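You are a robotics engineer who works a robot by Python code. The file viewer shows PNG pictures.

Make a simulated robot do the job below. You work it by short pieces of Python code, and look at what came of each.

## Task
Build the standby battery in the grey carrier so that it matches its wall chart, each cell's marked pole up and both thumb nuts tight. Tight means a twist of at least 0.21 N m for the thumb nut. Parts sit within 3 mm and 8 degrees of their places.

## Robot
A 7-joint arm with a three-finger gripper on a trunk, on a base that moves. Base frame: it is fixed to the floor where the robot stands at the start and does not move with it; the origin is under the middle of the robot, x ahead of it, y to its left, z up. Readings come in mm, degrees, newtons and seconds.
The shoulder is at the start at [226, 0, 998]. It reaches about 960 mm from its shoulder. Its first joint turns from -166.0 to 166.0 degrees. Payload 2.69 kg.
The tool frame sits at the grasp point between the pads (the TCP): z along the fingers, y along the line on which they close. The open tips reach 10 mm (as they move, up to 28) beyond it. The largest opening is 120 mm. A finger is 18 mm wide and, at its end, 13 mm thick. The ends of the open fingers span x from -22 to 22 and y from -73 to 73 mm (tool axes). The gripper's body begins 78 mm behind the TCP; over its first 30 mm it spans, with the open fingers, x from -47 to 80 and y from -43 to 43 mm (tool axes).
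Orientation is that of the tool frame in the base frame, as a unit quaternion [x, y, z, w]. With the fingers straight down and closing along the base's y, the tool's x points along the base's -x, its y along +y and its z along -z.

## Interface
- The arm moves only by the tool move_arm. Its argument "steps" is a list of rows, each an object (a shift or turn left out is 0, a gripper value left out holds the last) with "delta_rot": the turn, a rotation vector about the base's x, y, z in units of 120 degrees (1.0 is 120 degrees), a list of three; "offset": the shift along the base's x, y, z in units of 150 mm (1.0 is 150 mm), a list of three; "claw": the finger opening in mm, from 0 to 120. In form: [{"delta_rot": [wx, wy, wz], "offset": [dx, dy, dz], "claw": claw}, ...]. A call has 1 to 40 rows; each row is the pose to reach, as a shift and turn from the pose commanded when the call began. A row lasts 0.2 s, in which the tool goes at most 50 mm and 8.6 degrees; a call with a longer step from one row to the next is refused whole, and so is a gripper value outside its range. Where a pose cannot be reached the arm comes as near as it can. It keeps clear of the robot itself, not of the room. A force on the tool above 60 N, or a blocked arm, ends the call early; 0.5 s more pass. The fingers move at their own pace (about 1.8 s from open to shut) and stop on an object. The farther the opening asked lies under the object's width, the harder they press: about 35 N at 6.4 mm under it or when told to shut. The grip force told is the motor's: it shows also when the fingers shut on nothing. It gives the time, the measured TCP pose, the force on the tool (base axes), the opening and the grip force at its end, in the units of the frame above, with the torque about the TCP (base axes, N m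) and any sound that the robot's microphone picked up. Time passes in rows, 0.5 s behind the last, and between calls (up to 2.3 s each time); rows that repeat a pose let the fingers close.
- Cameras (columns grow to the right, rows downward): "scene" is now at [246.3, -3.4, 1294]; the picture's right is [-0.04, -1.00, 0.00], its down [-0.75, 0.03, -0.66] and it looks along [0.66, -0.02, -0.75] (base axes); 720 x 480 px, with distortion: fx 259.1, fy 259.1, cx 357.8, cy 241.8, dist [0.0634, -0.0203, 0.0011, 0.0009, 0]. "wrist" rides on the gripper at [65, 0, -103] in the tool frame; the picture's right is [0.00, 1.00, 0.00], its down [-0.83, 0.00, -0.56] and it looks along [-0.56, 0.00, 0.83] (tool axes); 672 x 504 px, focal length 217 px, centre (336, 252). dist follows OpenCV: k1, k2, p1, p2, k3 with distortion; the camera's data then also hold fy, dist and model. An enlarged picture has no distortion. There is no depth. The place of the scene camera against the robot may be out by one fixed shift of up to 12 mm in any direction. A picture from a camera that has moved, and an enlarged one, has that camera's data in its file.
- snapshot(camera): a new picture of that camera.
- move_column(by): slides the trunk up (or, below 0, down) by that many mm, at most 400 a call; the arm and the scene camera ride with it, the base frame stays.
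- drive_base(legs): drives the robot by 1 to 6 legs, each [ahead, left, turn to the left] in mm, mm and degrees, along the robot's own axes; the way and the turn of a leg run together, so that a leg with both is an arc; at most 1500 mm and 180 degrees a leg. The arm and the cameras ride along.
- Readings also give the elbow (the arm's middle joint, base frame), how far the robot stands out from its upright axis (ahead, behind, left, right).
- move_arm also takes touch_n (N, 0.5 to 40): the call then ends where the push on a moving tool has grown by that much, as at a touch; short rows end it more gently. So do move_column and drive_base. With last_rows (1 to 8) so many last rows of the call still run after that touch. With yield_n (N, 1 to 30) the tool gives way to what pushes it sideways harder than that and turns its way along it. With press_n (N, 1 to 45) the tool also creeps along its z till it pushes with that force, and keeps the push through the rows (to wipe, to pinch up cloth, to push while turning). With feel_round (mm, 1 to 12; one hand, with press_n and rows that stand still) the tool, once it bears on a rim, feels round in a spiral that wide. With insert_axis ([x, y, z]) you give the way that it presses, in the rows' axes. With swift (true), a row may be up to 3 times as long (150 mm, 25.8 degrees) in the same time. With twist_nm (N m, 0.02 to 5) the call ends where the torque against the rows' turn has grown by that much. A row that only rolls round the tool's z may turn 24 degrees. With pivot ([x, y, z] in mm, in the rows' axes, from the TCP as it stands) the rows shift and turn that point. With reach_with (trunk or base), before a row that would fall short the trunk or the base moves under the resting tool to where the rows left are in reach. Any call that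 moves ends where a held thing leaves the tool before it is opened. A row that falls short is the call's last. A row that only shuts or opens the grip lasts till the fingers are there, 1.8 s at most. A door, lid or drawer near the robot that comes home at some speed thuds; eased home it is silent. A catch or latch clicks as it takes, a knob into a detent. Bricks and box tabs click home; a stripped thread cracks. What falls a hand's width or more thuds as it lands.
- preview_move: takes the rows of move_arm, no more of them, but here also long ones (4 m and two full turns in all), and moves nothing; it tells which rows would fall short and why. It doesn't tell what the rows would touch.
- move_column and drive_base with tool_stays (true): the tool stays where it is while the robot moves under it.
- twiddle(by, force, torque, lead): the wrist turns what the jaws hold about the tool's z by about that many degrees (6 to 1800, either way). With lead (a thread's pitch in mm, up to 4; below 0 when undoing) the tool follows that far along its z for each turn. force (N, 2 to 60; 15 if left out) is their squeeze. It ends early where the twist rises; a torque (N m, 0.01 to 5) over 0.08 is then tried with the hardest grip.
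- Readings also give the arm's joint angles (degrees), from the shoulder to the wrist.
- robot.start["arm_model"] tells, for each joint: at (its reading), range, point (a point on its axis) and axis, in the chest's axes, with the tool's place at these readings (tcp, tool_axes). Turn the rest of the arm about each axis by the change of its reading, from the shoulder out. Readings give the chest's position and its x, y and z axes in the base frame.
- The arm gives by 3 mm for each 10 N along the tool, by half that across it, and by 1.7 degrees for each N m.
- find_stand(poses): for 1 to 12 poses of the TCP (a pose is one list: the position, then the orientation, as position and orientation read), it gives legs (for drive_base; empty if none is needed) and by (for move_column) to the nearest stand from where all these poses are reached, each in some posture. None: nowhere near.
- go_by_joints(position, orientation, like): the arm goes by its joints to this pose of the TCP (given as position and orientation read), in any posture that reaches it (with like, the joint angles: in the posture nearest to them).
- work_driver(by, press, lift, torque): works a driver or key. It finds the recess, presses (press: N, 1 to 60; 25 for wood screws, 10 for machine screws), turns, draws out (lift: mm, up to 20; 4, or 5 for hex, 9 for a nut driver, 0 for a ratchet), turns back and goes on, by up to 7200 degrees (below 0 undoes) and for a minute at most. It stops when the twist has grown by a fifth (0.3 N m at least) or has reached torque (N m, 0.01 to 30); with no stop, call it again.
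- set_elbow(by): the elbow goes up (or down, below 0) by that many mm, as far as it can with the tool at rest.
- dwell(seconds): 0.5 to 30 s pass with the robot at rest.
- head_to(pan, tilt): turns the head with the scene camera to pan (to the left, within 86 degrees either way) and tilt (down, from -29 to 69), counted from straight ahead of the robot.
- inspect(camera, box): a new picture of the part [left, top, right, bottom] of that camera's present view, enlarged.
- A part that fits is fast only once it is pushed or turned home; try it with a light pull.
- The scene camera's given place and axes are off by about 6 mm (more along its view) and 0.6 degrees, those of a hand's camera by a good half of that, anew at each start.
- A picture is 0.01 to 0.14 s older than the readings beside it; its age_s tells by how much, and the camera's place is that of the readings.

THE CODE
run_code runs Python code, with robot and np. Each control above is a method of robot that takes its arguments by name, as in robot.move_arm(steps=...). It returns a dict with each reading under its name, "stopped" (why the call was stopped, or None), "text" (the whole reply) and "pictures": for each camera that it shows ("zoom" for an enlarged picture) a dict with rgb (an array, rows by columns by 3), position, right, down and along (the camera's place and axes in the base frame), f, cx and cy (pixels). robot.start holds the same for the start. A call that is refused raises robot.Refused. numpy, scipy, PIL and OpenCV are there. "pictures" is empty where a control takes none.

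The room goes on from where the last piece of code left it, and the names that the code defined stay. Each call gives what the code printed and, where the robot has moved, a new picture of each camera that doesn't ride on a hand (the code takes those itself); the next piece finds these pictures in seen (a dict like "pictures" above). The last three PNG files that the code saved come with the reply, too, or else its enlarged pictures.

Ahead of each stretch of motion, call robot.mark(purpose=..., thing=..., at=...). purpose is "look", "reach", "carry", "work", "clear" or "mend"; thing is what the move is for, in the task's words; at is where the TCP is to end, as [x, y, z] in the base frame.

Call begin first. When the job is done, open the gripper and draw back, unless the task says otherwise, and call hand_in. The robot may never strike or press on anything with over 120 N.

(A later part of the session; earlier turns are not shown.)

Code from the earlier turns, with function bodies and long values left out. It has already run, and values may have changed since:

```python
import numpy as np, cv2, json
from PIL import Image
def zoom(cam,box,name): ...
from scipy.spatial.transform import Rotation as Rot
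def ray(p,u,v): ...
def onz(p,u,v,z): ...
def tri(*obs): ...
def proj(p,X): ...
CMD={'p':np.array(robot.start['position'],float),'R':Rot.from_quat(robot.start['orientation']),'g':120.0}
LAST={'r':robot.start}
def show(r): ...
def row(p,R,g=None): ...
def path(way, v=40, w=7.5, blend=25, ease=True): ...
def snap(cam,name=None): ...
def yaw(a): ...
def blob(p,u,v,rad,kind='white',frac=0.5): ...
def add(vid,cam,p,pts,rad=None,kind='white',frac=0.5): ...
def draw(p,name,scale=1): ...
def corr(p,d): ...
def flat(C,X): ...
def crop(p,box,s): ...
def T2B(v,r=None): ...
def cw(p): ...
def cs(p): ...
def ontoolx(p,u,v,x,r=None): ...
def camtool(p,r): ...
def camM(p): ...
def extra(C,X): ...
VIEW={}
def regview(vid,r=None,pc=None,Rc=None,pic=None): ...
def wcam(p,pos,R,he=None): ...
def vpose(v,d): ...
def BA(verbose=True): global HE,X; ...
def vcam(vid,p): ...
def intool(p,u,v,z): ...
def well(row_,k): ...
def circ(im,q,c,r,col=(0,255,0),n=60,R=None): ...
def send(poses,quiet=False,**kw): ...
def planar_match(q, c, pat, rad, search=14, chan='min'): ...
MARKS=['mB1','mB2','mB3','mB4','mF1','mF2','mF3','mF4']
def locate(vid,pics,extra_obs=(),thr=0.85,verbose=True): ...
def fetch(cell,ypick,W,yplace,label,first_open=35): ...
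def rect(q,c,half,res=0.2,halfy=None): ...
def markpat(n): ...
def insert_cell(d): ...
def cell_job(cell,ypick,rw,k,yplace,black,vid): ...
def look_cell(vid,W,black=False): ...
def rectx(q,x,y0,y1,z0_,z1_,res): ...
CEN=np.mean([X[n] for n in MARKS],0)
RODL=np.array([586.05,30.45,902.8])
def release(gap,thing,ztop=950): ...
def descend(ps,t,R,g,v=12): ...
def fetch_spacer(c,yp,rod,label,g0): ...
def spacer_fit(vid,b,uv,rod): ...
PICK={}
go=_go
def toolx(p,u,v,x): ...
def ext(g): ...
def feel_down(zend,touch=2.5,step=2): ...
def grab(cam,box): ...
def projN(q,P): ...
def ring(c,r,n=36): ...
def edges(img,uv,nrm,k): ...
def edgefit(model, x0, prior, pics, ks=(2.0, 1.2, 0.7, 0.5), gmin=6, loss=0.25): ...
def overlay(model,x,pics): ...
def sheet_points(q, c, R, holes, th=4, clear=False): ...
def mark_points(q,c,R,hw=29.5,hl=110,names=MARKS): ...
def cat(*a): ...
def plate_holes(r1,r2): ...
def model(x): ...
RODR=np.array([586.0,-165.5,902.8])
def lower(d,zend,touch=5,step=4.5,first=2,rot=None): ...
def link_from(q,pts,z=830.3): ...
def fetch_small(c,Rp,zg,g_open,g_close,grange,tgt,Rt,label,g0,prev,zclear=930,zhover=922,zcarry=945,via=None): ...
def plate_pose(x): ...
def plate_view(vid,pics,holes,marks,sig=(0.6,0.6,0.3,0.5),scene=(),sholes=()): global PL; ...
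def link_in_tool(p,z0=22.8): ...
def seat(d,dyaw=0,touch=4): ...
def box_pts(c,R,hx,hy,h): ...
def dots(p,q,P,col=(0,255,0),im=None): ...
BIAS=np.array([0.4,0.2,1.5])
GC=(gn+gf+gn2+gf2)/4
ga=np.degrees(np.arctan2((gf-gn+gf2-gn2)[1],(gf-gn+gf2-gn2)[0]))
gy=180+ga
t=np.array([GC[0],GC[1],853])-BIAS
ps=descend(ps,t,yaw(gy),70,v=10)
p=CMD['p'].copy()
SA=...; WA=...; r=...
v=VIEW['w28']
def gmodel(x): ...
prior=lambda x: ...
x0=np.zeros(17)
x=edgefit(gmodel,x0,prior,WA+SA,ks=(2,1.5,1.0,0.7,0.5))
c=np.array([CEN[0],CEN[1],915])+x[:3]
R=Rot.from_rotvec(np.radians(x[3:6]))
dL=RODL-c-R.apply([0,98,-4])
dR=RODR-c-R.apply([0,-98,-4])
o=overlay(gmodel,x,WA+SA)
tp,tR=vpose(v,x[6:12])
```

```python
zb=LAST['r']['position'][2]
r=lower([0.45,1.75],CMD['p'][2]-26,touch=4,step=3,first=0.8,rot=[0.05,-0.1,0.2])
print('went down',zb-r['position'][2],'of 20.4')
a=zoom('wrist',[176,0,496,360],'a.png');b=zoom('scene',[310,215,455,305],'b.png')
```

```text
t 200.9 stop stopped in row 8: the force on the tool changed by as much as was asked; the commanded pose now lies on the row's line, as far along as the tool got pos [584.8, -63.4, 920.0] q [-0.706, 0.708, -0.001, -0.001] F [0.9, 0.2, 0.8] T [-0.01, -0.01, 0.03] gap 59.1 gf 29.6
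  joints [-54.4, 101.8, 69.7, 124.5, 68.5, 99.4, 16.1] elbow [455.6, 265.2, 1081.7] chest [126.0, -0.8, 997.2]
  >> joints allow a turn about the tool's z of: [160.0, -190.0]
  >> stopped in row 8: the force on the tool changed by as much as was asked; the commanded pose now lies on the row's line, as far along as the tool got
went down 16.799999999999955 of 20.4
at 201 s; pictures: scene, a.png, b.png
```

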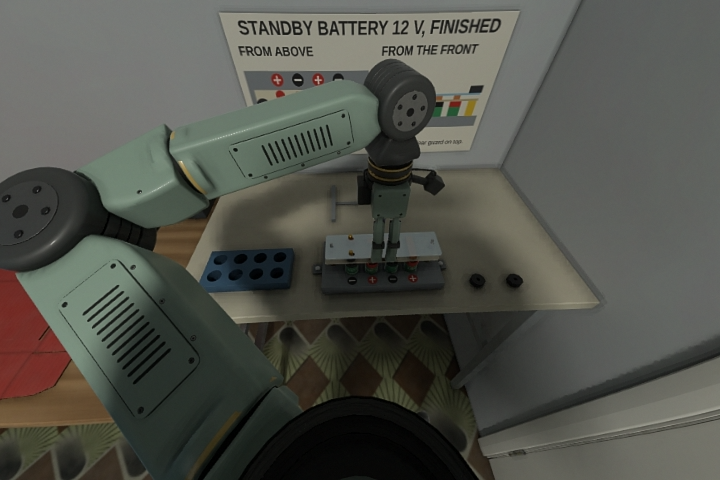

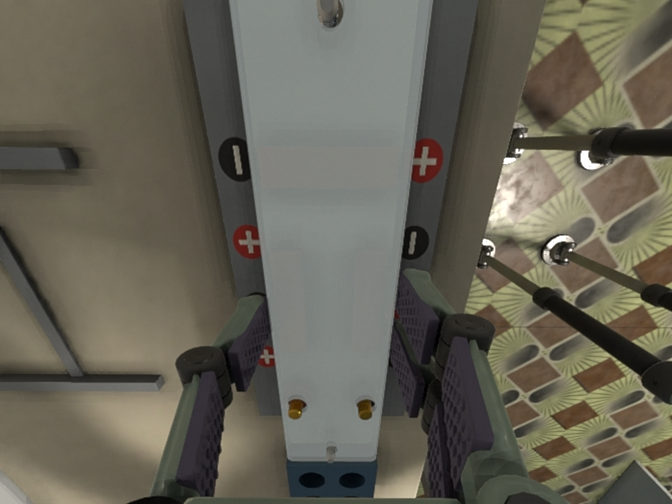

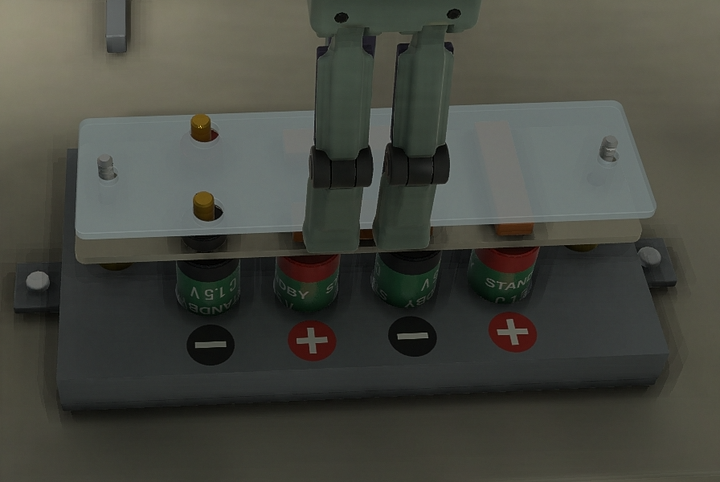

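```python
regview('w29');v=VIEW['w29']
WA=[grab('wrist',b_) for b_ in ([290,0,370,60],[236,70,436,220],[286,265,386,340])]
SA=[grab('scene',b_) for b_ in ([310,218,390,298],[375,215,455,295])]
prior=lambda x:(x-np.r_[0,0,-20,np.zeros(12),-0.3,0.02])/np.array([5,5,5,2,2,2,1,1,1.5,.2,.2,.2,1,1,1,.05,.05])
x0=np.zeros(17);x0[:3]=[-0.5,0.4,-20];x0[15]=-0.3
x=edgefit(gmodel,x0,prior,WA+SA,ks=(1.5,1.0,0.7,0.5,0.5))
print(x.round(2))
c=np.array([CEN[0],CEN[1],915])+x[:3];R=Rot.from_rotvec(np.radians(x[3:6]))
dL=RODL-c-R.apply([0,98,-4]);dR=RODR-c-R.apply([0,-98,-4]);print('L',dL.round(2),'R',dR.round(2))
o=overlay(gmodel,x,WA+SA)
Image.fromarray(np.hstack([o[0],o[2]])).save('a.png');Image.fromarray(np.hstack(o[3:])).save('b.png')
```

```text
edges used [19, 84, 59, 195, 137] median res mm 0.047938340364125226
[ -0.56  -0.7  -19.22   0.02   0.1   -0.1   -0.25  -1.24   0.57   0.
   0.19  -0.13   0.13   0.05  -0.07  -0.32   0.03]
L [ 0.52  0.6  10.99] R [ 0.8   0.65 11.05]
at 201 s; pictures: a.png, b.png
```

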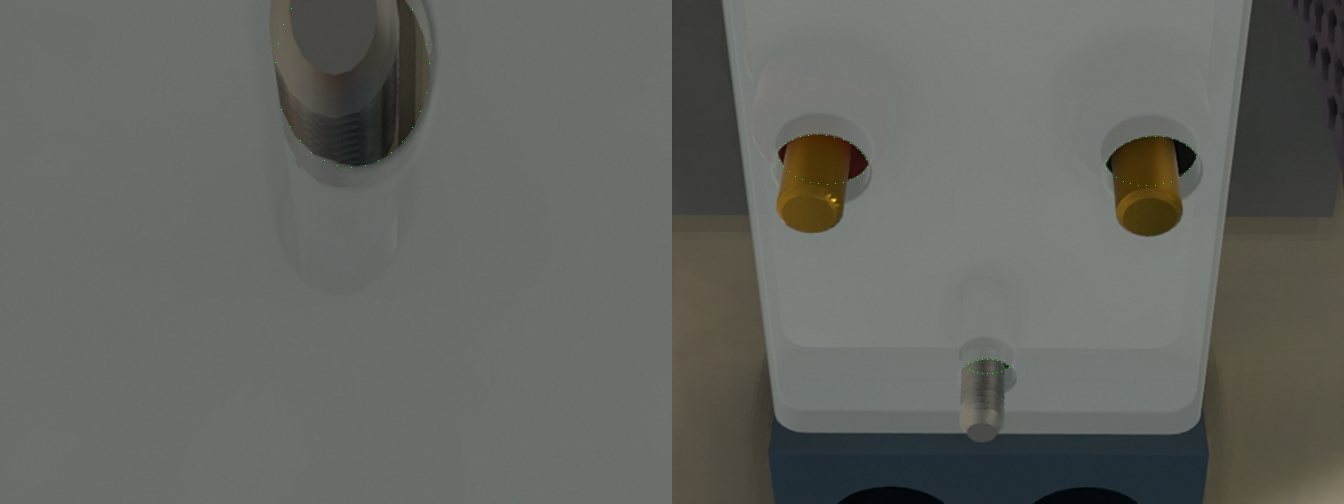

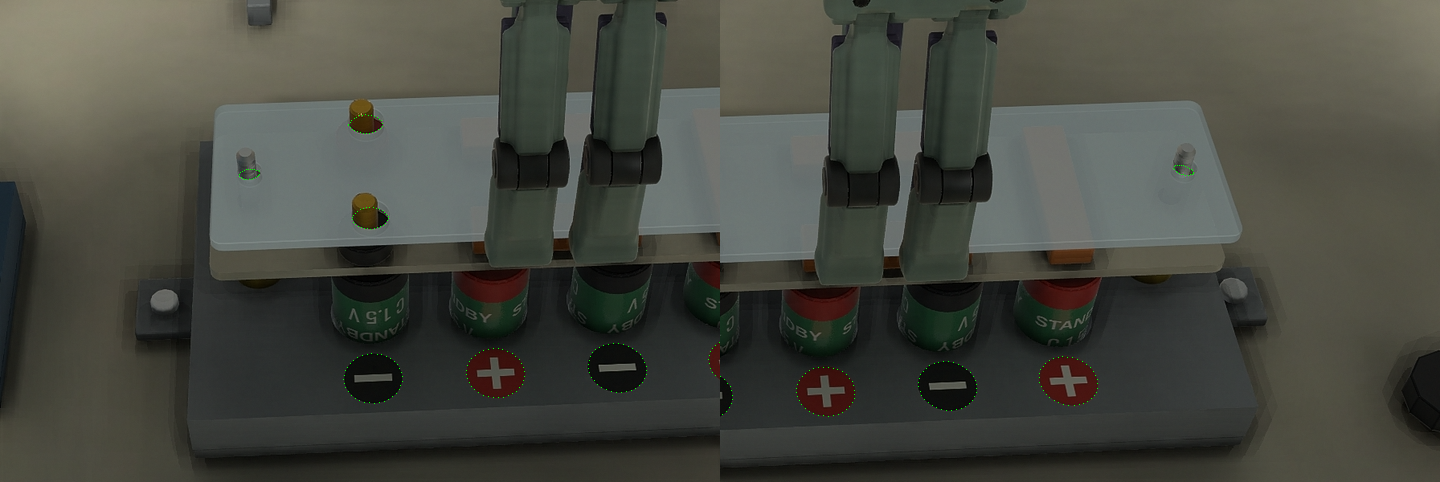

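```python
zb=LAST['r']['position'][2]
r=lower([0.85,0.65],CMD['p'][2]-9,touch=5,step=2,first=-0.3,rot=[0,0,0.07])
print('went down',zb-r['position'][2],'of 4.4')
regview('w30');v=VIEW['w30']
WA=[grab('wrist',b_) for b_ in ([290,0,370,60],[236,70,436,220],[286,265,386,340])]
SA=[grab('scene',b_) for b_ in ([310,218,390,298],[375,215,455,295])]
x0=np.zeros(17);x0[:3]=[0,0,-19.2-(zb-r['position'][2])];x0[15]=-0.3
x=edgefit(gmodel,x0,prior,WA+SA,ks=(1.5,1.0,0.7,0.5,0.5))
print(x.round(2),'guard top',915+x[2])
o=overlay(gmodel,x,WA+SA)
Image.fromarray(np.hstack([o[0],o[2]])).save('a.png');Image.fromarray(np.hstack(o[3:])).save('b.png')
nz=zoom('scene',[460,262,530,298],'c.png')
```

```text
t 202.2 stop stopped in row 4: the force on the tool changed by as much as was asked; the commanded pose now lies on the row's line, as far along as the tool got pos [587.0, -64.6, 919.1] q [-0.706, 0.708, -0.001, -0.001] F [-0.8, 0.4, 0.0] T [0.01, 0.03, 0.06] gap 59.1 gf 29.6
  joints [-54.5, 101.7, 69.8, 124.2, 68.6, 99.4, 16.4] elbow [454.7, 266.3, 1082.7] chest [125.9, -0.8, 997.1]
  >> joints allow a turn about the tool's z of: [160.0, -190.0]
  >> stopped in row 4: the force on the tool changed by as much as was asked; the commanded pose now lies on the row's line, as far along as the tool got
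went down 0.8999999999999773 of 4.4
edges used [21, 84, 63, 194, 140] median res mm 0.04253205455915145
[  0.95   0.48 -19.12  -0.1    0.09  -0.14  -0.09   0.25   1.45   0.
   0.26  -0.13   0.06   0.08  -0.04  -0.34   0.02] guard top 895.8770703221564
at 202 s; pictures: scene, a.png, b.png, c.png
```

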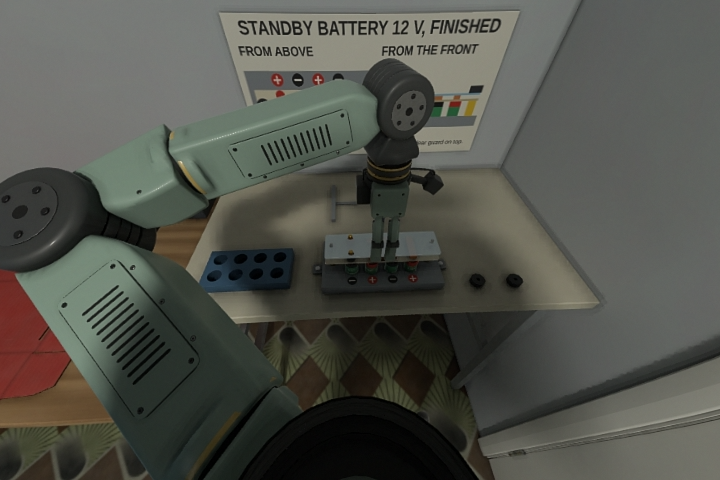

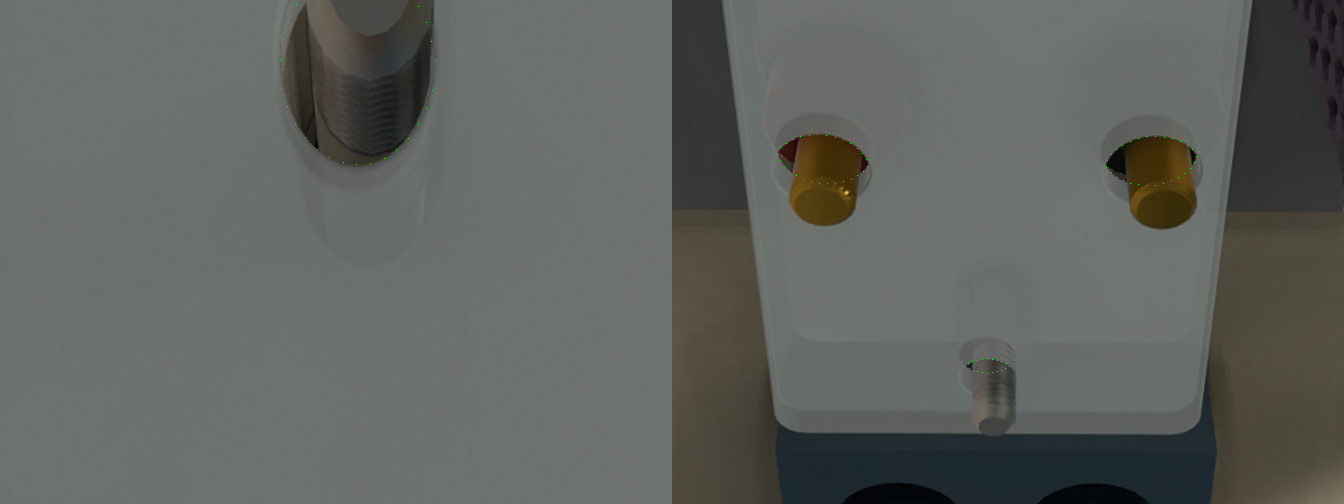

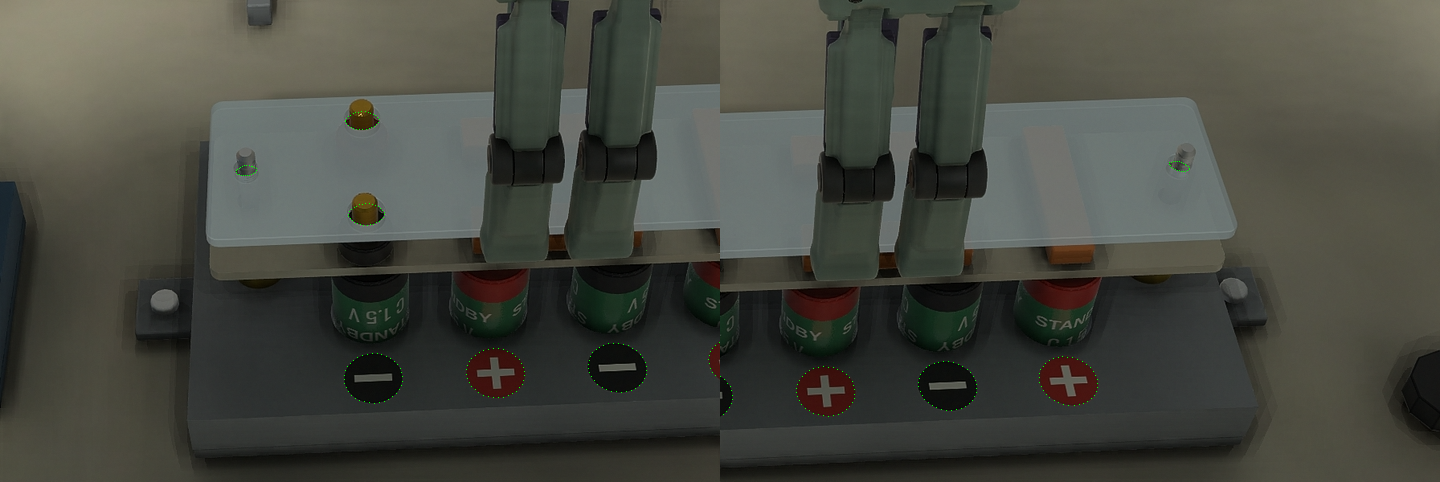

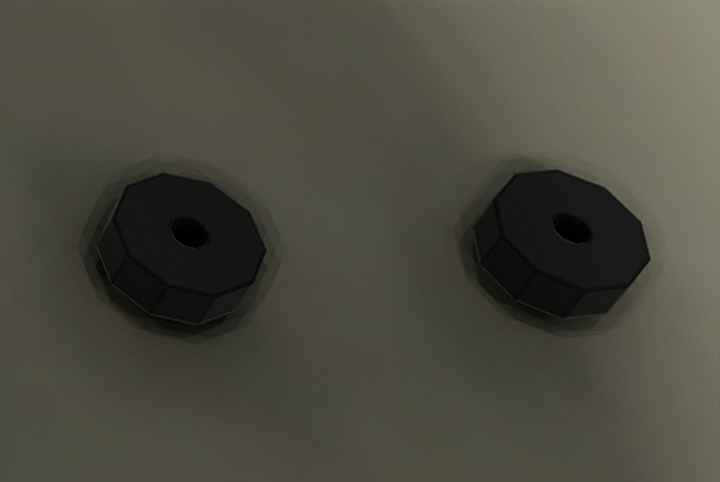

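```python
robot.mark(purpose='work',thing='clear guard: press it home',at=[CEN[0],CEN[1],915])
zb=LAST['r']['position'][2];p=CMD['p'].copy();R=CMD['R']
ps=[(p+np.array([-0.85,-0.55,0])*k/6,R) for k in range(1,7)];ps+=[ps[-1]]*4
r=send(ps,press_n=5)
print('went down',zb-r['position'][2],'of 4.4')
def guard_fit(vid,z0):
    global v,WA,SA,x
    regview(vid);v=VIEW[vid]
    WA=[grab('wrist',b_) for b_ in ([290,0,370,60],[236,70,436,220],[286,265,386,340])]
    SA=[grab('scene',b_) for b_ in ([310,218,390,298],[375,215,455,295])]
    x0=np.zeros(17);x0[:3]=[0,0,z0];x0[15]=-0.3;x0[8]=1
    x=edgefit(gmodel,x0,prior,WA+SA,ks=(1.5,1.0,0.7,0.5,0.5))
    print(x.round(2),'guard top',915+x[2])
    o=overlay(gmodel,x,WA+SA)
    Image.fromarray(np.hstack([o[0],o[2]])).save('a.png');Image.fromarray(np.hstack(o[3:])).save('b.png')
guard_fit('w31',-19.5-(zb-r['position'][2]))
```

```text
t 204.5 stop None pos [586.8, -64.9, 919.7] q [-0.707, 0.707, -0.001, -0.001] F [-0.1, 0.4, 4.4] T [0.03, 0.01, 0.06] gap 59.1 gf 29.7
  joints [-54.4, 101.8, 69.9, 124.2, 68.7, 99.4, 16.3] elbow [457.5, 266.3, 1081.1] chest [125.7, -0.8, 997.3]
  >> mean force: [-0.13, -0.15, 4.29]
  >> joints allow a turn about the tool's z of: [160.0, -190.0]
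went down -0.6000000000000227 of 4.4
edges used [21, 84, 62, 194, 138] median res mm 0.03940402106235949
[  0.98  -0.12 -19.16  -0.09   0.09  -0.15   0.05  -0.32   0.83   0.05
   0.18  -0.06   0.06   0.02  -0.15  -0.32   0.04] guard top 895.8440454690686
at 205 s; pictures: scene, a.png, b.png
```

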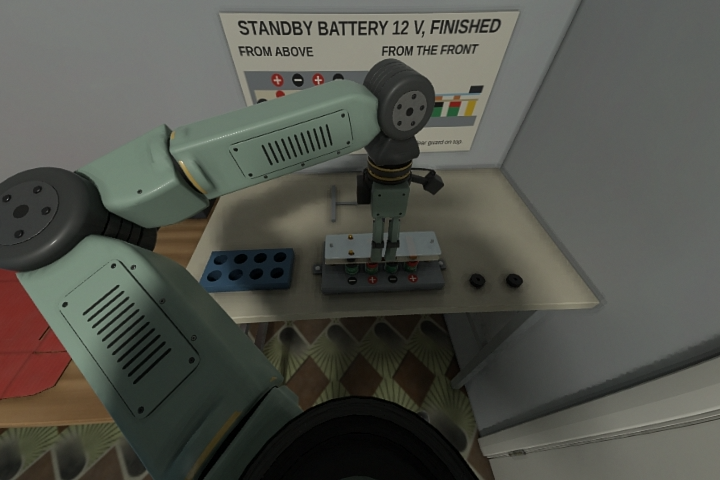

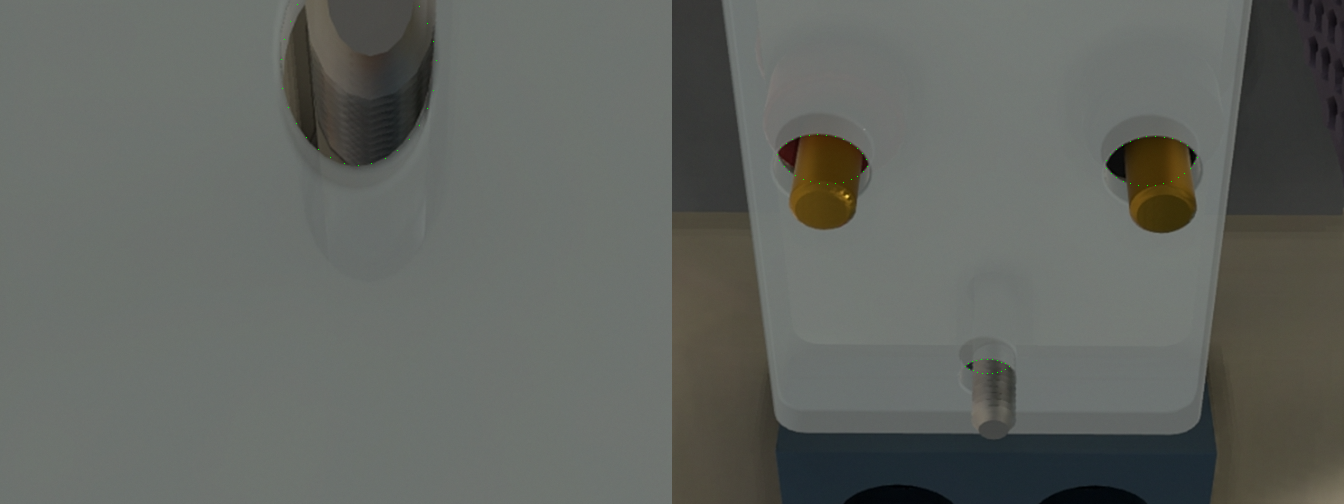

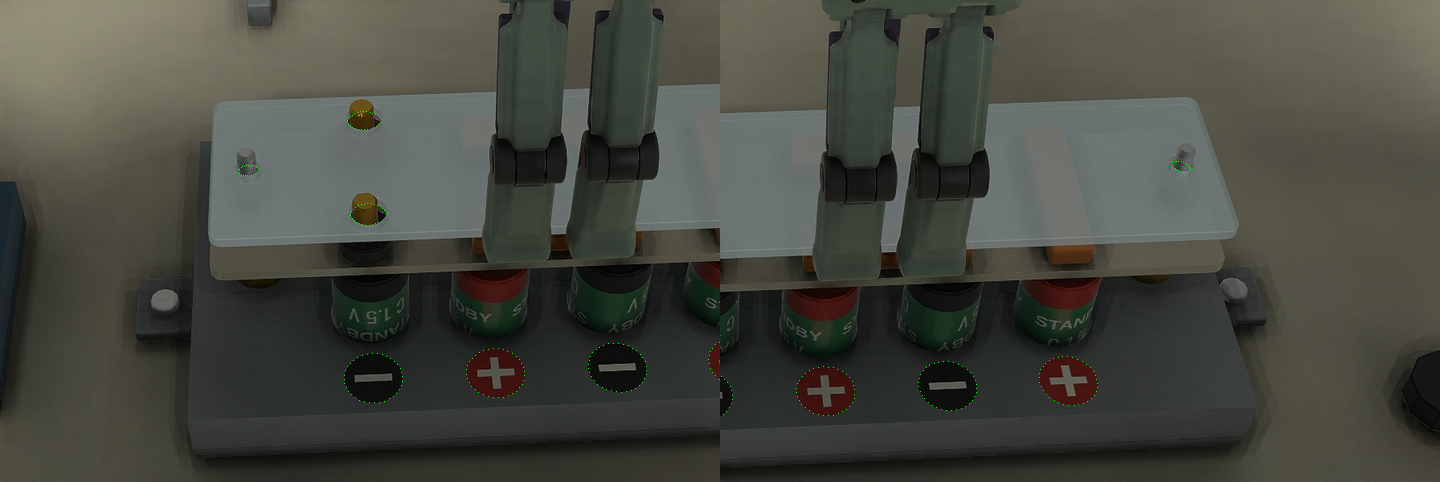

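```python
zb=LAST['r']['position'][2];p=CMD['p'].copy();R=CMD['R']
ps=[(p+np.array([-1.1,0,0])*k/6,Rot.from_euler('z',0.12*k/6,degrees=True)*R) for k in range(1,7)];ps+=[ps[-1]]*5
r=send(ps,press_n=5)
print('went down',zb-r['position'][2],'of 4.4')
guard_fit('w32',-19.2-(zb-r['position'][2]))
```

```text
t 206.9 stop None pos [585.2, -64.3, 916.2] q [0.708, -0.706, 0.002, -0.001] F [1.4, -1.4, 4.0] T [0.02, -0.04, -0.07] gap 59.1 gf 29.9
  joints [-54.6, 101.6, 70.3, 124.9, 69.2, 98.9, 15.7] elbow [452.3, 265.5, 1080.1] chest [125.9, -0.8, 997.2]
  >> mean force: [1.82, 0.1, 4.6]
  >> joints allow a turn about the tool's z of: [160.0, -190.0]
went down 3.5 of 4.4
edges used [21, 92, 59, 186, 137] median res mm 0.03695628991567758
[-7.000e-02 -3.200e-01 -2.348e+01 -5.000e-02 -9.000e-02  2.200e-01
  4.000e-01 -1.230e+00  1.000e-01  3.000e-02  1.400e-01  1.100e-01
  2.000e-02 -0.000e+00  0.000e+00 -3.700e-01 -6.000e-02] guard top 891.5170798762837
at 207 s; pictures: scene, a.png, b.png
```

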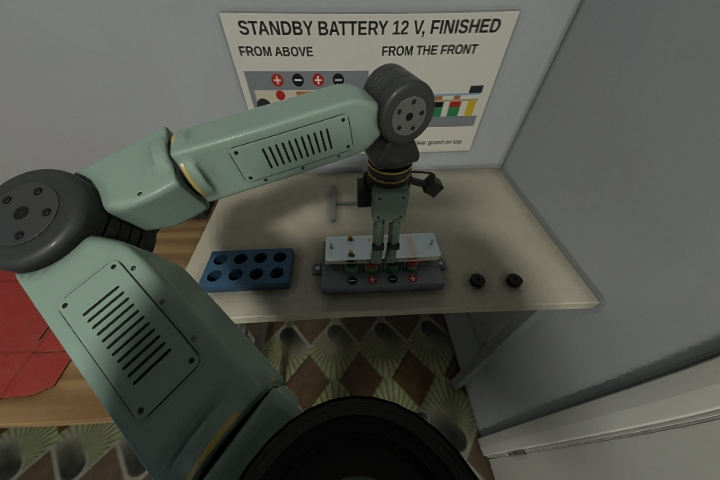

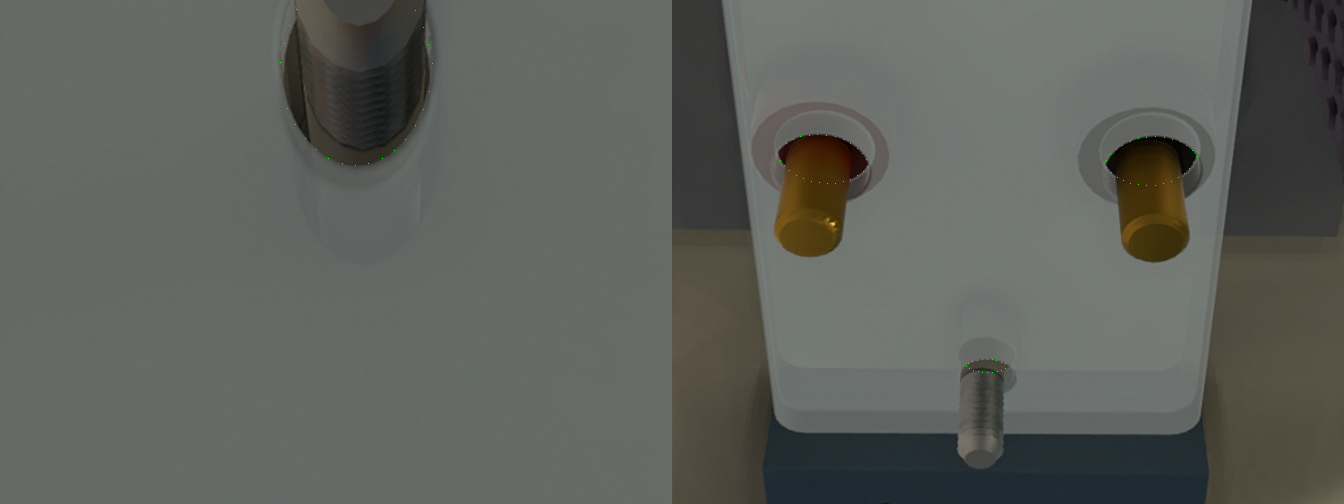

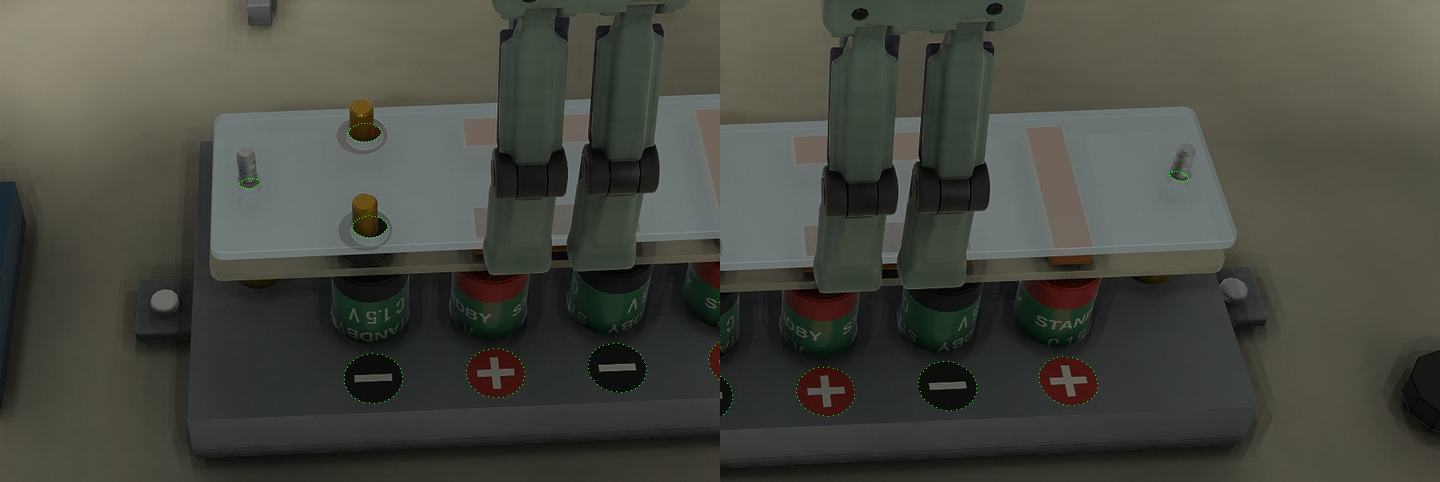

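```python
def poly(c,r,a,n=10,k=6):
    th=np.radians(a)+np.arange(n+1)*2*np.pi/n;Vv=r*np.c_[np.cos(th),np.sin(th),0*th];s=np.linspace(0.15,0.85,k)
    P=np.vstack([Vv[i]+(Vv[i+1]-Vv[i])*s[:,None] for i in range(n)]);T=np.repeat(Vv[1:]-Vv[:-1],k,0)
    return np.array(c)+P,T/np.linalg.norm(T,axis=1)[:,None]
qn=cs(nz);qn['position']=qn['position']+x[12:15]
NUT={}
for n,pts,h in (('L',[(162,173),(127,186),(112,217),(127,256),(167,286),(214,296),(251,282),(266,251),(250,213),(210,183)],(190,232)),('R',[(555,170),(513,173),(494,199),(502,236),(538,270),(586,290),(630,287),(651,259),(640,221),(603,188)],(571,227))):
    P=np.array([onz(qn,*uv,833.7) for uv in pts]);c=P.mean(0);D=P-c
    a=np.degrees(np.angle(np.exp(10j*np.arctan2(D[:,1],D[:,0])).mean()))/10
    print(n,c.round(2),onz(qn,*h,833.7).round(2),'r',np.hypot(D[:,0],D[:,1]).mean().round(2),'vertex angle',round(a,1))
    NUT[n]=(c,a)
print('hole',np.linalg.norm(onz(qn,172,231,833.7)-onz(qn,209,234,833.7)))
im=nz['rgb'].copy();im=np.clip(im.astype(float)*2.5,0,255).astype(np.uint8)
for n,(c,a) in NUT.items():
    for z in (0,-10,-14): dots(nz,qn,poly(c+[0,0,z],14,a)[0],(0,255,0) if z>-12 else (255,0,0),im)
Image.fromarray(im).save('a.png')
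```

```text
L [ 537.2  -259.43  833.7 ] [ 537.57 -259.88  833.7 ] r 13.88 vertex angle -0.6
R [ 534.61 -332.44  833.7 ] [ 534.99 -332.63  833.7 ] r 13.87 vertex angle -13.7
hole 6.844914305868332
at 207 s; pictures: a.png
```

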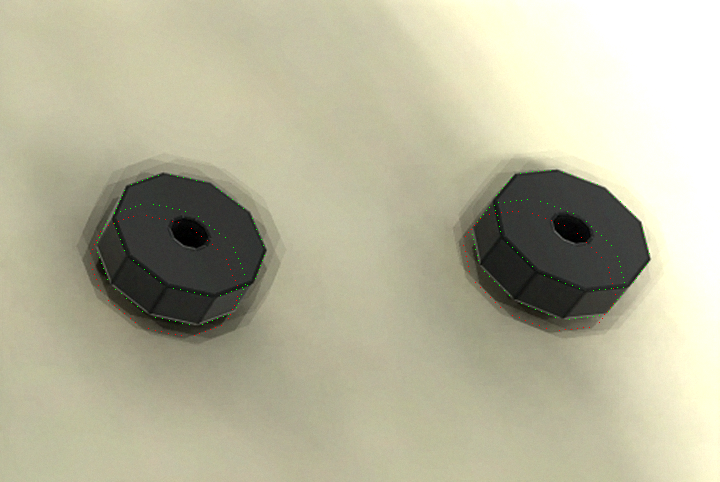

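```python
CMD['p']=VIEW['w32']['p']-[0,0,1.5+1.0];CMD['R']=yaw(90.2)
BIAS=np.array([0.3,0.0,1.2])
NY=107.4
r=fetch_small([537.4,-259.6],yaw(NY),851.8,42,19,(23,29),RODR,yaw(NY),'thumb nut for the right rod',68,'clear guard',zclear=945,zhover=942,zcarry=955)
if r:
    regview('w33')
    WA=[grab('wrist',b_) for b_ in ([156,100,516,370],[286,165,386,255])]
    v=locate('w33',WA)
    Image.fromarray(WA[0]['rgb']).save('a.png');Image.fromarray(WA[1]['rgb']).save('b.png');Image.fromarray(PICK['w']['rgb']).save('c.png')
```

```text
Traceback (most recent call last):
  File "code75", line 2, in <module>
    CMD['p']=VIEW['w32']['p']-[0,0,1.5+1.0];CMD['R']=yaw(90.2)
             ~~~~~~~~~~~^^^^^
KeyError: 'p'
at 207 s; pictures: none, as the robot has not moved
```

```python
tp,tR=vpose(VIEW['w32'],x[6:12]);print(tp)
CMD['p']=tp-[0.6,0,2.4];CMD['R']=yaw(90.2)
BIAS=np.array([0.3,0.0,1.2])
NY=107.4
r=fetch_small([537.4,-259.6],yaw(NY),851.8,42,19,(23,29),RODR,yaw(NY),'thumb nut for the right rod',68,'clear guard',zclear=945,zhover=942,zcarry=955)
if r:
    regview('w33')
    WA=[grab('wrist',b_) for b_ in ([156,100,516,370],[286,165,386,255])]
    v=locate('w33',WA)
    Image.fromarray(WA[0]['rgb']).save('a.png');Image.fromarray(WA[1]['rgb']).save('b.png');Image.fromarray(PICK['w']['rgb']).save('c.png')
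```

```text
[585.60275762 -65.53143477 916.29536813]
t 212.0 stop None pos [537.5, -259.0, 849.7] q [0.806, -0.592, 0.001, -0.001] F [-0.3, -0.2, 1.2] T [0.0, -0.03, 0.01] gap 26.2 gf 34.5
  joints [-22.9, 106.6, 85.0, 121.2, 73.3, 85.7, -25.9] elbow [556.9, 101.2, 1104.2] chest [125.7, -0.6, 996.9]
  >> mean force: [0.0, 0.07, -0.06]
  >> joints allow a turn about the tool's z of: [200.0, -150.0]
t 214.2 stop None pos [585.6, -164.6, 940.5] q [0.806, -0.592, 0.0, -0.001] F [-0.2, -1.1, -1.0] T [-0.01, -0.03, 0.04] gap 26.2 gf 33.9
  joints [-38.6, 108.2, 72.1, 117.4, 65.5, 96.7, -10.8] elbow [512.5, 183.4, 1118.4] chest [125.7, -0.6, 996.9]
  >> joints allow a turn about the tool's z of: [190.0, -170.0]
w33 ['mB4'] maxres 0.15 true-cmd [-0.76  0.77 -0.69] true-meas [-0.66 -0.13  0.81]
at 214 s; pictures: scene, a.png, b.png, c.png
```

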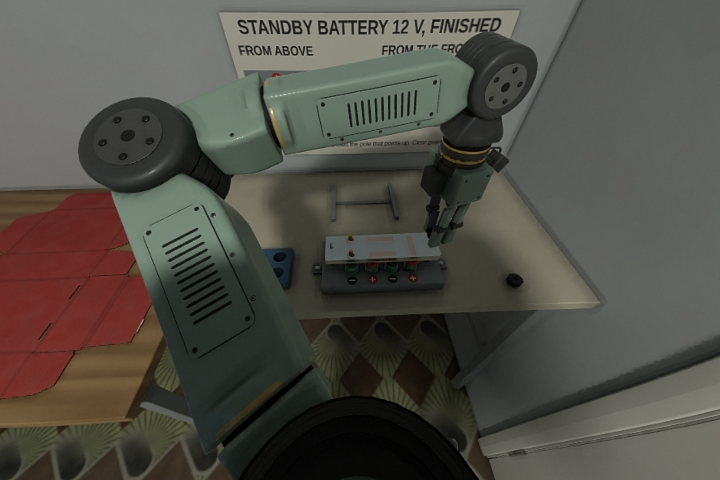

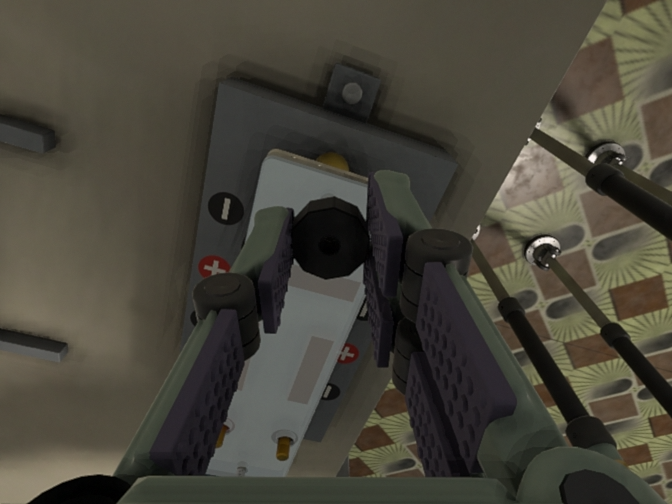

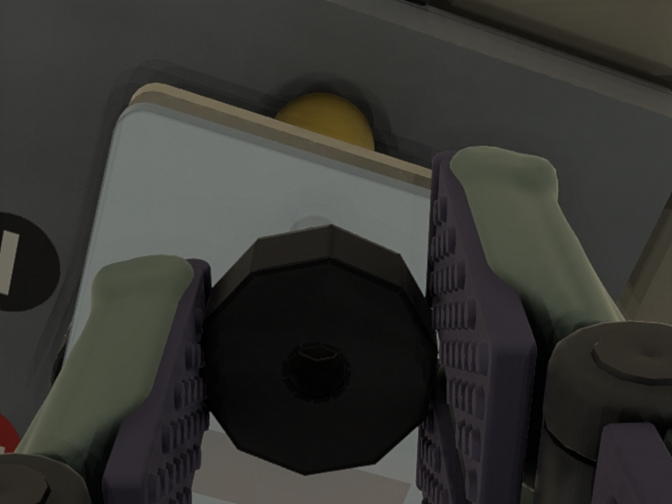

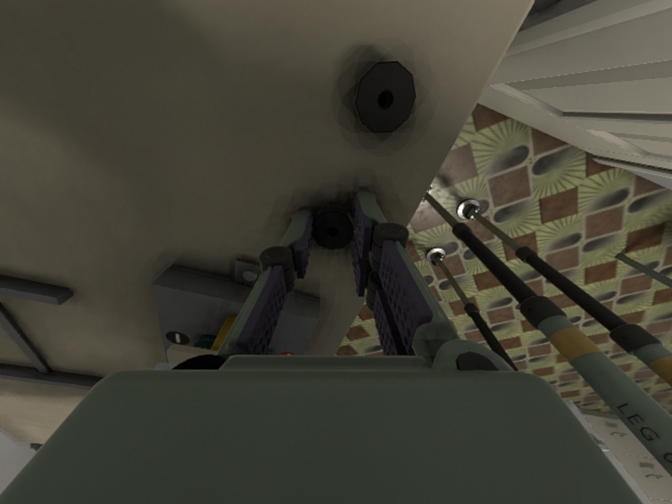

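```python
def bright(p,g=3.0):
    q=dict(p);q['rgb']=np.clip(255*(p['rgb']/255.)**0.6*1.4,0,255).astype(np.uint8);return q
def nut_in_tool(p,z0,a0=4):
    p=bright(p);q=wcam(p,np.zeros(3),Rot.identity())
    def model(x):
        c=np.array([x[0],x[1],z0+x[2]])
        P,T=poly(c,14+x[4],a0+x[3],k=10);P2,T2=poly(c+[0,0,10],14+x[4],a0+x[3],k=10)
        return [(q,np.vstack([P,P2]),np.vstack([T,T2]),np.r_[P[:,0]-c[0]<-7.5,P2[:,0]-c[0]>9])]
    x=edgefit(model,np.zeros(5),lambda x:x/np.array([3,1,0.7,8,0.15]),[p],ks=(2.5,1.5,1,0.5,0.5),gmin=4)
    c=np.array([x[0],x[1],z0+x[2]]);print('nut in tool',c.round(2),x.round(2))
    im=overlay(model,x,[p])[0];dots(p,q,np.vstack([ring(c,3.4,50)[0],poly(c,14+x[4],a0+x[3])[0]]),(255,255,0),im)
    return c,im
def hand_by_marks(vid,pics,names):
    v=VIEW[vid];gc=np.array([CEN[0],CEN[1],891.5])
    def model(x):
        out=[]
        for p in pics:
            q=wcam(p,*vpose(v,x));P,T,vis=mark_points(q,gc,Rot.identity(),hw=30.5,names=names);vis&=mark_points(q,gc-[0,0,17],Rot.identity(),hw=33,names=names)[2]
            out.append((q,P,T,vis))
        return out
    x0=np.zeros(6)
    if 'p' in v: x0[:3]=v['p']-vpose(v,np.zeros(6))[0]
    x=edgefit(model,x0,lambda x:(x-[0,0,0.8,0,0,0])/np.array([1,1,1,.2,.2,.2]),pics,ks=(1.5,1,0.7,0.5))
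    v['p'],v['R']=vpose(v,x);print(vid,'true-cmd',(v['p']-v['pc']).round(2),x[3:].round(2),'true-meas',(v['p']-v['pm']).round(2))
    return overlay(model,x,pics)
nc,im=nut_in_tool(WA[1],849.7+1.2-833.7)
W2=[grab('wrist',[240,170,380,330])]
o=hand_by_marks('w33',W2,['mB4','mB3','mF2','mF1'])
v=VIEW['w33'];d=RODR-(v['p']+v['R'].apply(nc+[0,0,14]));print('d',d)
dots(WA[1],vcam('w33',WA[1]),np.vstack([ring([RODR[0],RODR[1],891.5],3.9,40)[0],ring([RODR[0],RODR[1],843.7],9,60)[0]]),(255,0,255),im)
Image.fromarray(np.hstack([im,o[0]])).save('a.png')
```

```text
edges used [57] median res mm 0.015337873874223158
nut in tool [ 0.39 -0.11 17.32] [ 0.39 -0.11  0.12  2.47 -0.12]
edges used [98] median res mm 0.04387151281467723
w33 true-cmd [-0.69  0.33 -0.13] [0.03 0.05 0.14] true-meas [-0.59 -0.57  1.37]
d [ 0.78318153 -0.0251844  -7.74978736]
at 214 s; pictures: a.png
```

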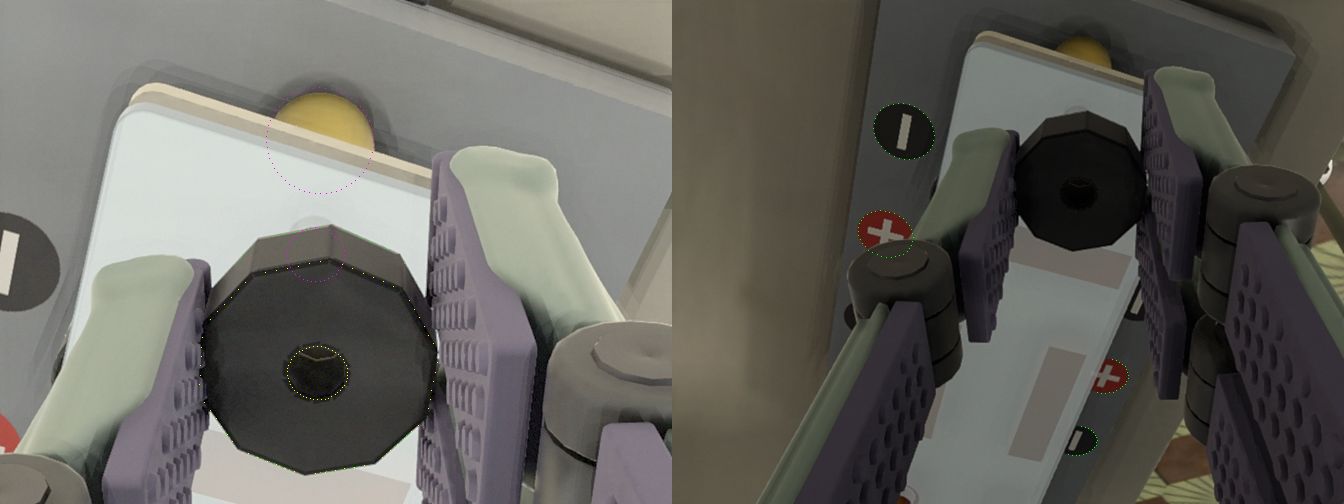

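```python
zb=LAST['r']['position'][2]
r=lower([0.65,0],CMD['p'][2]-17,touch=3,step=2,first=1.5)
print('went down',zb-r['position'][2])
def nut_state(vid,rod,names,box,z0,a0=6):
    regview(vid);b=grab('wrist',[286,165,386,255]);nc,im=nut_in_tool(b,z0,a0)
    W2=[grab('wrist',box)];o=hand_by_marks(vid,W2,names);v=VIEW[vid]
    P=v['p']+v['R'].apply(nc);print('nut top',P.round(2),'off rod',(P-rod)[:2].round(2),'bottom above guard',round(P[2]-14-891.5,2),'hand off rod',(v['p']-rod)[:2].round(2))
    Image.fromarray(np.hstack([im,o[0]])).save('a.png');return P
P=nut_state('w34',RODR,['mB4','mB3','mF2','mF1'],[240,170,380,330],17.3)
s1=zoom('scene',[400,215,460,265],'b.png')
```

```text
t 216.2 stop None pos [585.6, -165.2, 924.8] q [0.806, -0.592, 0.001, -0.001] F [-1.4, 0.3, 2.1] T [0.01, -0.08, 0.0] gap 26.2 gf 33.4
  joints [-38.6, 107.2, 73.7, 118.5, 67.1, 95.4, -11.0] elbow [513.7, 182.5, 1113.3] chest [125.5, -0.6, 996.9]
  >> joints allow a turn about the tool's z of: [190.0, -170.0]
went down 15.700000000000045
edges used [58] median res mm 0.010160291881900787
nut in tool [ 0.19 -0.11 17.42] [ 0.19 -0.11  0.12 -0.11 -0.09]
edges used [90] median res mm 0.04125237425045053
w34 true-cmd [-0.67  0.24  1.74] [0.15 0.09 0.18] true-meas [ 0.08 -0.06  1.44]
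nut top [ 585.84 -165.36  908.82] off rod [-0.16  0.14] bottom above guard 3.32 hand off rod [-0.32  0.24]
at 216 s; pictures: scene, a.png, b.png
```

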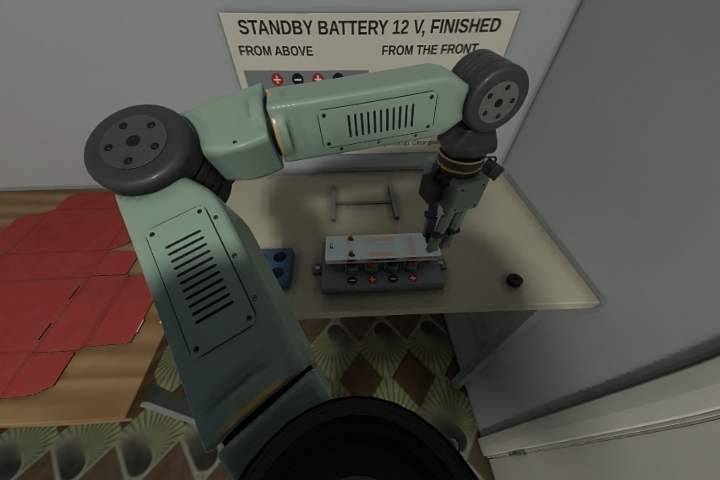

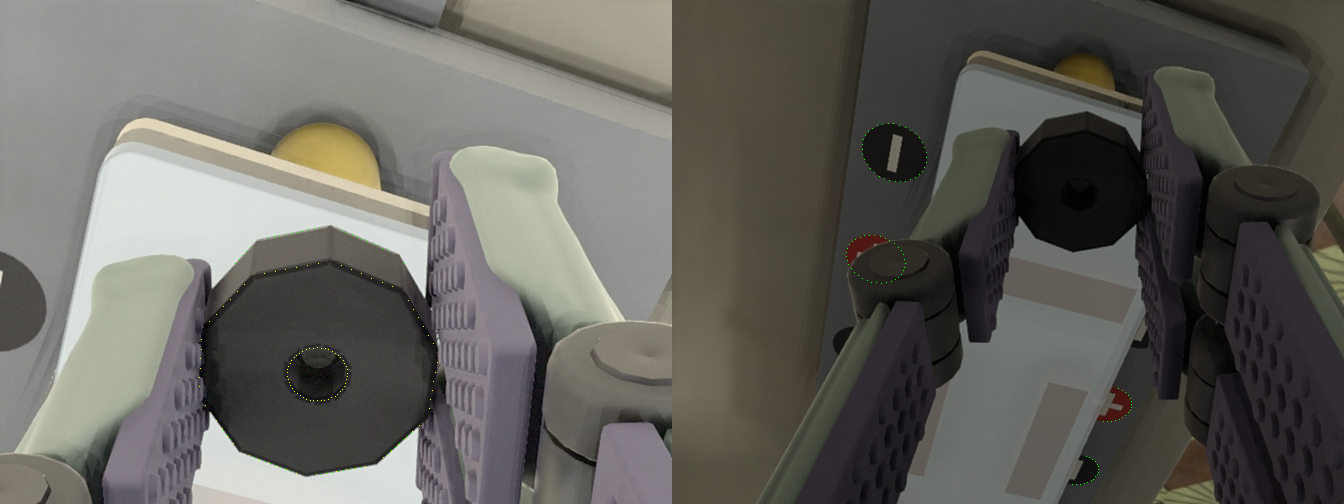

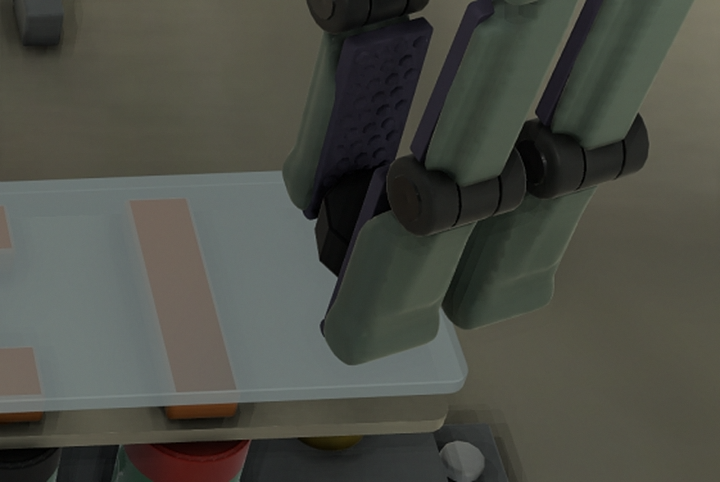

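```python
robot.mark(purpose='work',thing='right thumb nut: screw it down tight',at=[586,-165.5,922])
def tw(**k):
    r=robot.twiddle(**k);LAST['r']=r;show(r)
    CMD['p']=np.array(r['position'],float);CMD['R']=Rot.from_quat(r['orientation']);CMD['g']=r['finger_gap']
    ax=CMD['R'].apply([-1,0,0]);print('yaw',np.degrees(np.arctan2(ax[1],ax[0])).round(1));return r
r=tw(by=360,force=15,torque=0.3,lead=1.0)
b=zoom('wrist',[256,150,416,270],'a.png');s1=zoom('scene',[400,215,460,265],'b.png')
```

```text
t 241.5 stop None pos [587.1, -165.0, 922.5] q [0.806, -0.592, 0.001, -0.004] F [-0.6, -0.2, -0.5] T [0.0, 0.02, 0.02] gap 40.0 gf 0.0
  joints [-39.5, 110.4, 75.5, 118.9, 65.6, 92.3, -9.8] elbow [506.0, 185.7, 1128.2] chest [125.7, -0.6, 996.9]
  >> mean force: [-0.11, 0.02, -0.14]
  >> fingers rolled: 360.0
  >> strokes: 4
yaw 107.4
at 242 s; pictures: scene, a.png, b.png
```

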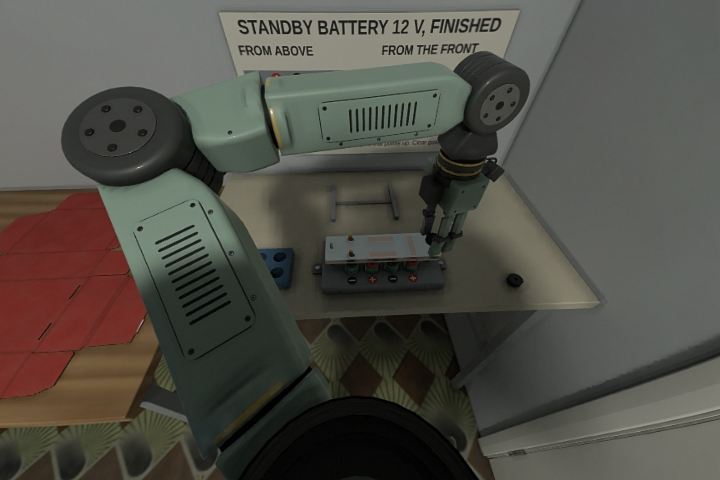

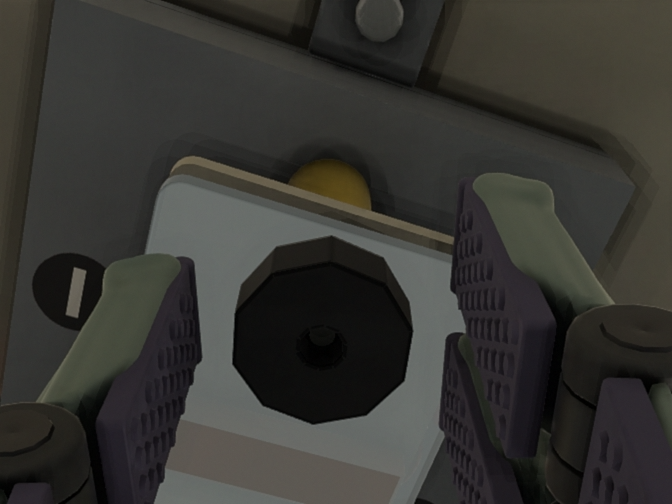

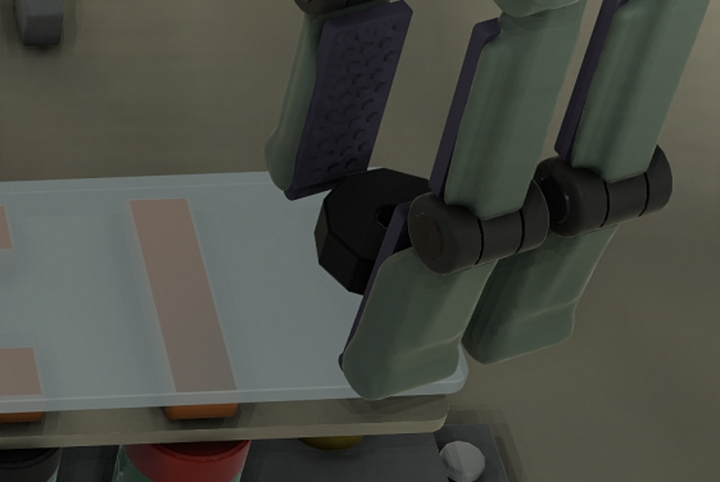

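```python
P=nut_state('w35',RODR,['mB4','mB3','mF2','mF1'],[240,170,380,330],16.3)
print(r['text'])
qs=cs(s1);qs['position']=qs['position']+x[12:15]
im=np.clip(s1['rgb'].astype(float)*2,0,255).astype(np.uint8)
for z,col in ((P[2],(0,255,0)),(P[2]-10,(0,255,0)),(905.5,(255,0,0))): dots(s1,qs,ring([RODR[0],RODR[1],z],13.7,60)[0],col,im)
Image.fromarray(cv2.resize(im[140:320,280:460],None,fx=4,fy=4,interpolation=cv2.INTER_CUBIC)).save('b.png')
```

```text
edges used [57] median res mm 0.011900733252058485
nut in tool [ 0.06 -0.14 16.42] [ 0.06 -0.14  0.12 -0.1  -0.1 ]
edges used [71] median res mm 0.05674421735773419
w35 true-cmd [-0.28 -0.    1.03] [-0.01  0.65  0.24] true-meas [-0.28 -0.    1.03]
nut top [ 586.89 -164.93  907.11] off rod [0.89 0.57] bottom above guard 1.61 hand off rod [0.82 0.5 ]
time: 241.5
position: [587.1, -165.0, 922.5]
orientation: [0.806, -0.592, 0.001, -0.004]
force: [-0.6, -0.2, -0.5]
mean force: [-0.11, 0.02, -0.14]
ft_torque: [0.0, 0.02, 0.02]
finger_gap: 40.0
grasp_force: 0.0
joint angles: [-39.5, 110.4, 75.5, 118.9, 65.6, 92.3, -9.8]
elbow: [506.0, 185.7, 1128.2]
trunk travel left (down, up): [-574.0, 39.0]
robot x, y, heading: [-0.8, -2.4, -0.1]
stands out: [634.0, 306.0, 306.0, 306.0]
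chest position: [125.7, -0.6, 996.9]
chest axes: [[1.0, 0.0, 0.0], [0.0, 1.0, 0.0], [0.0, 0.0, 1.0]]
head pan, tilt: [-2.1, 48.4]
fingers rolled: 360.0
strokes: 4
at 242 s; pictures: a.png, b.png
```

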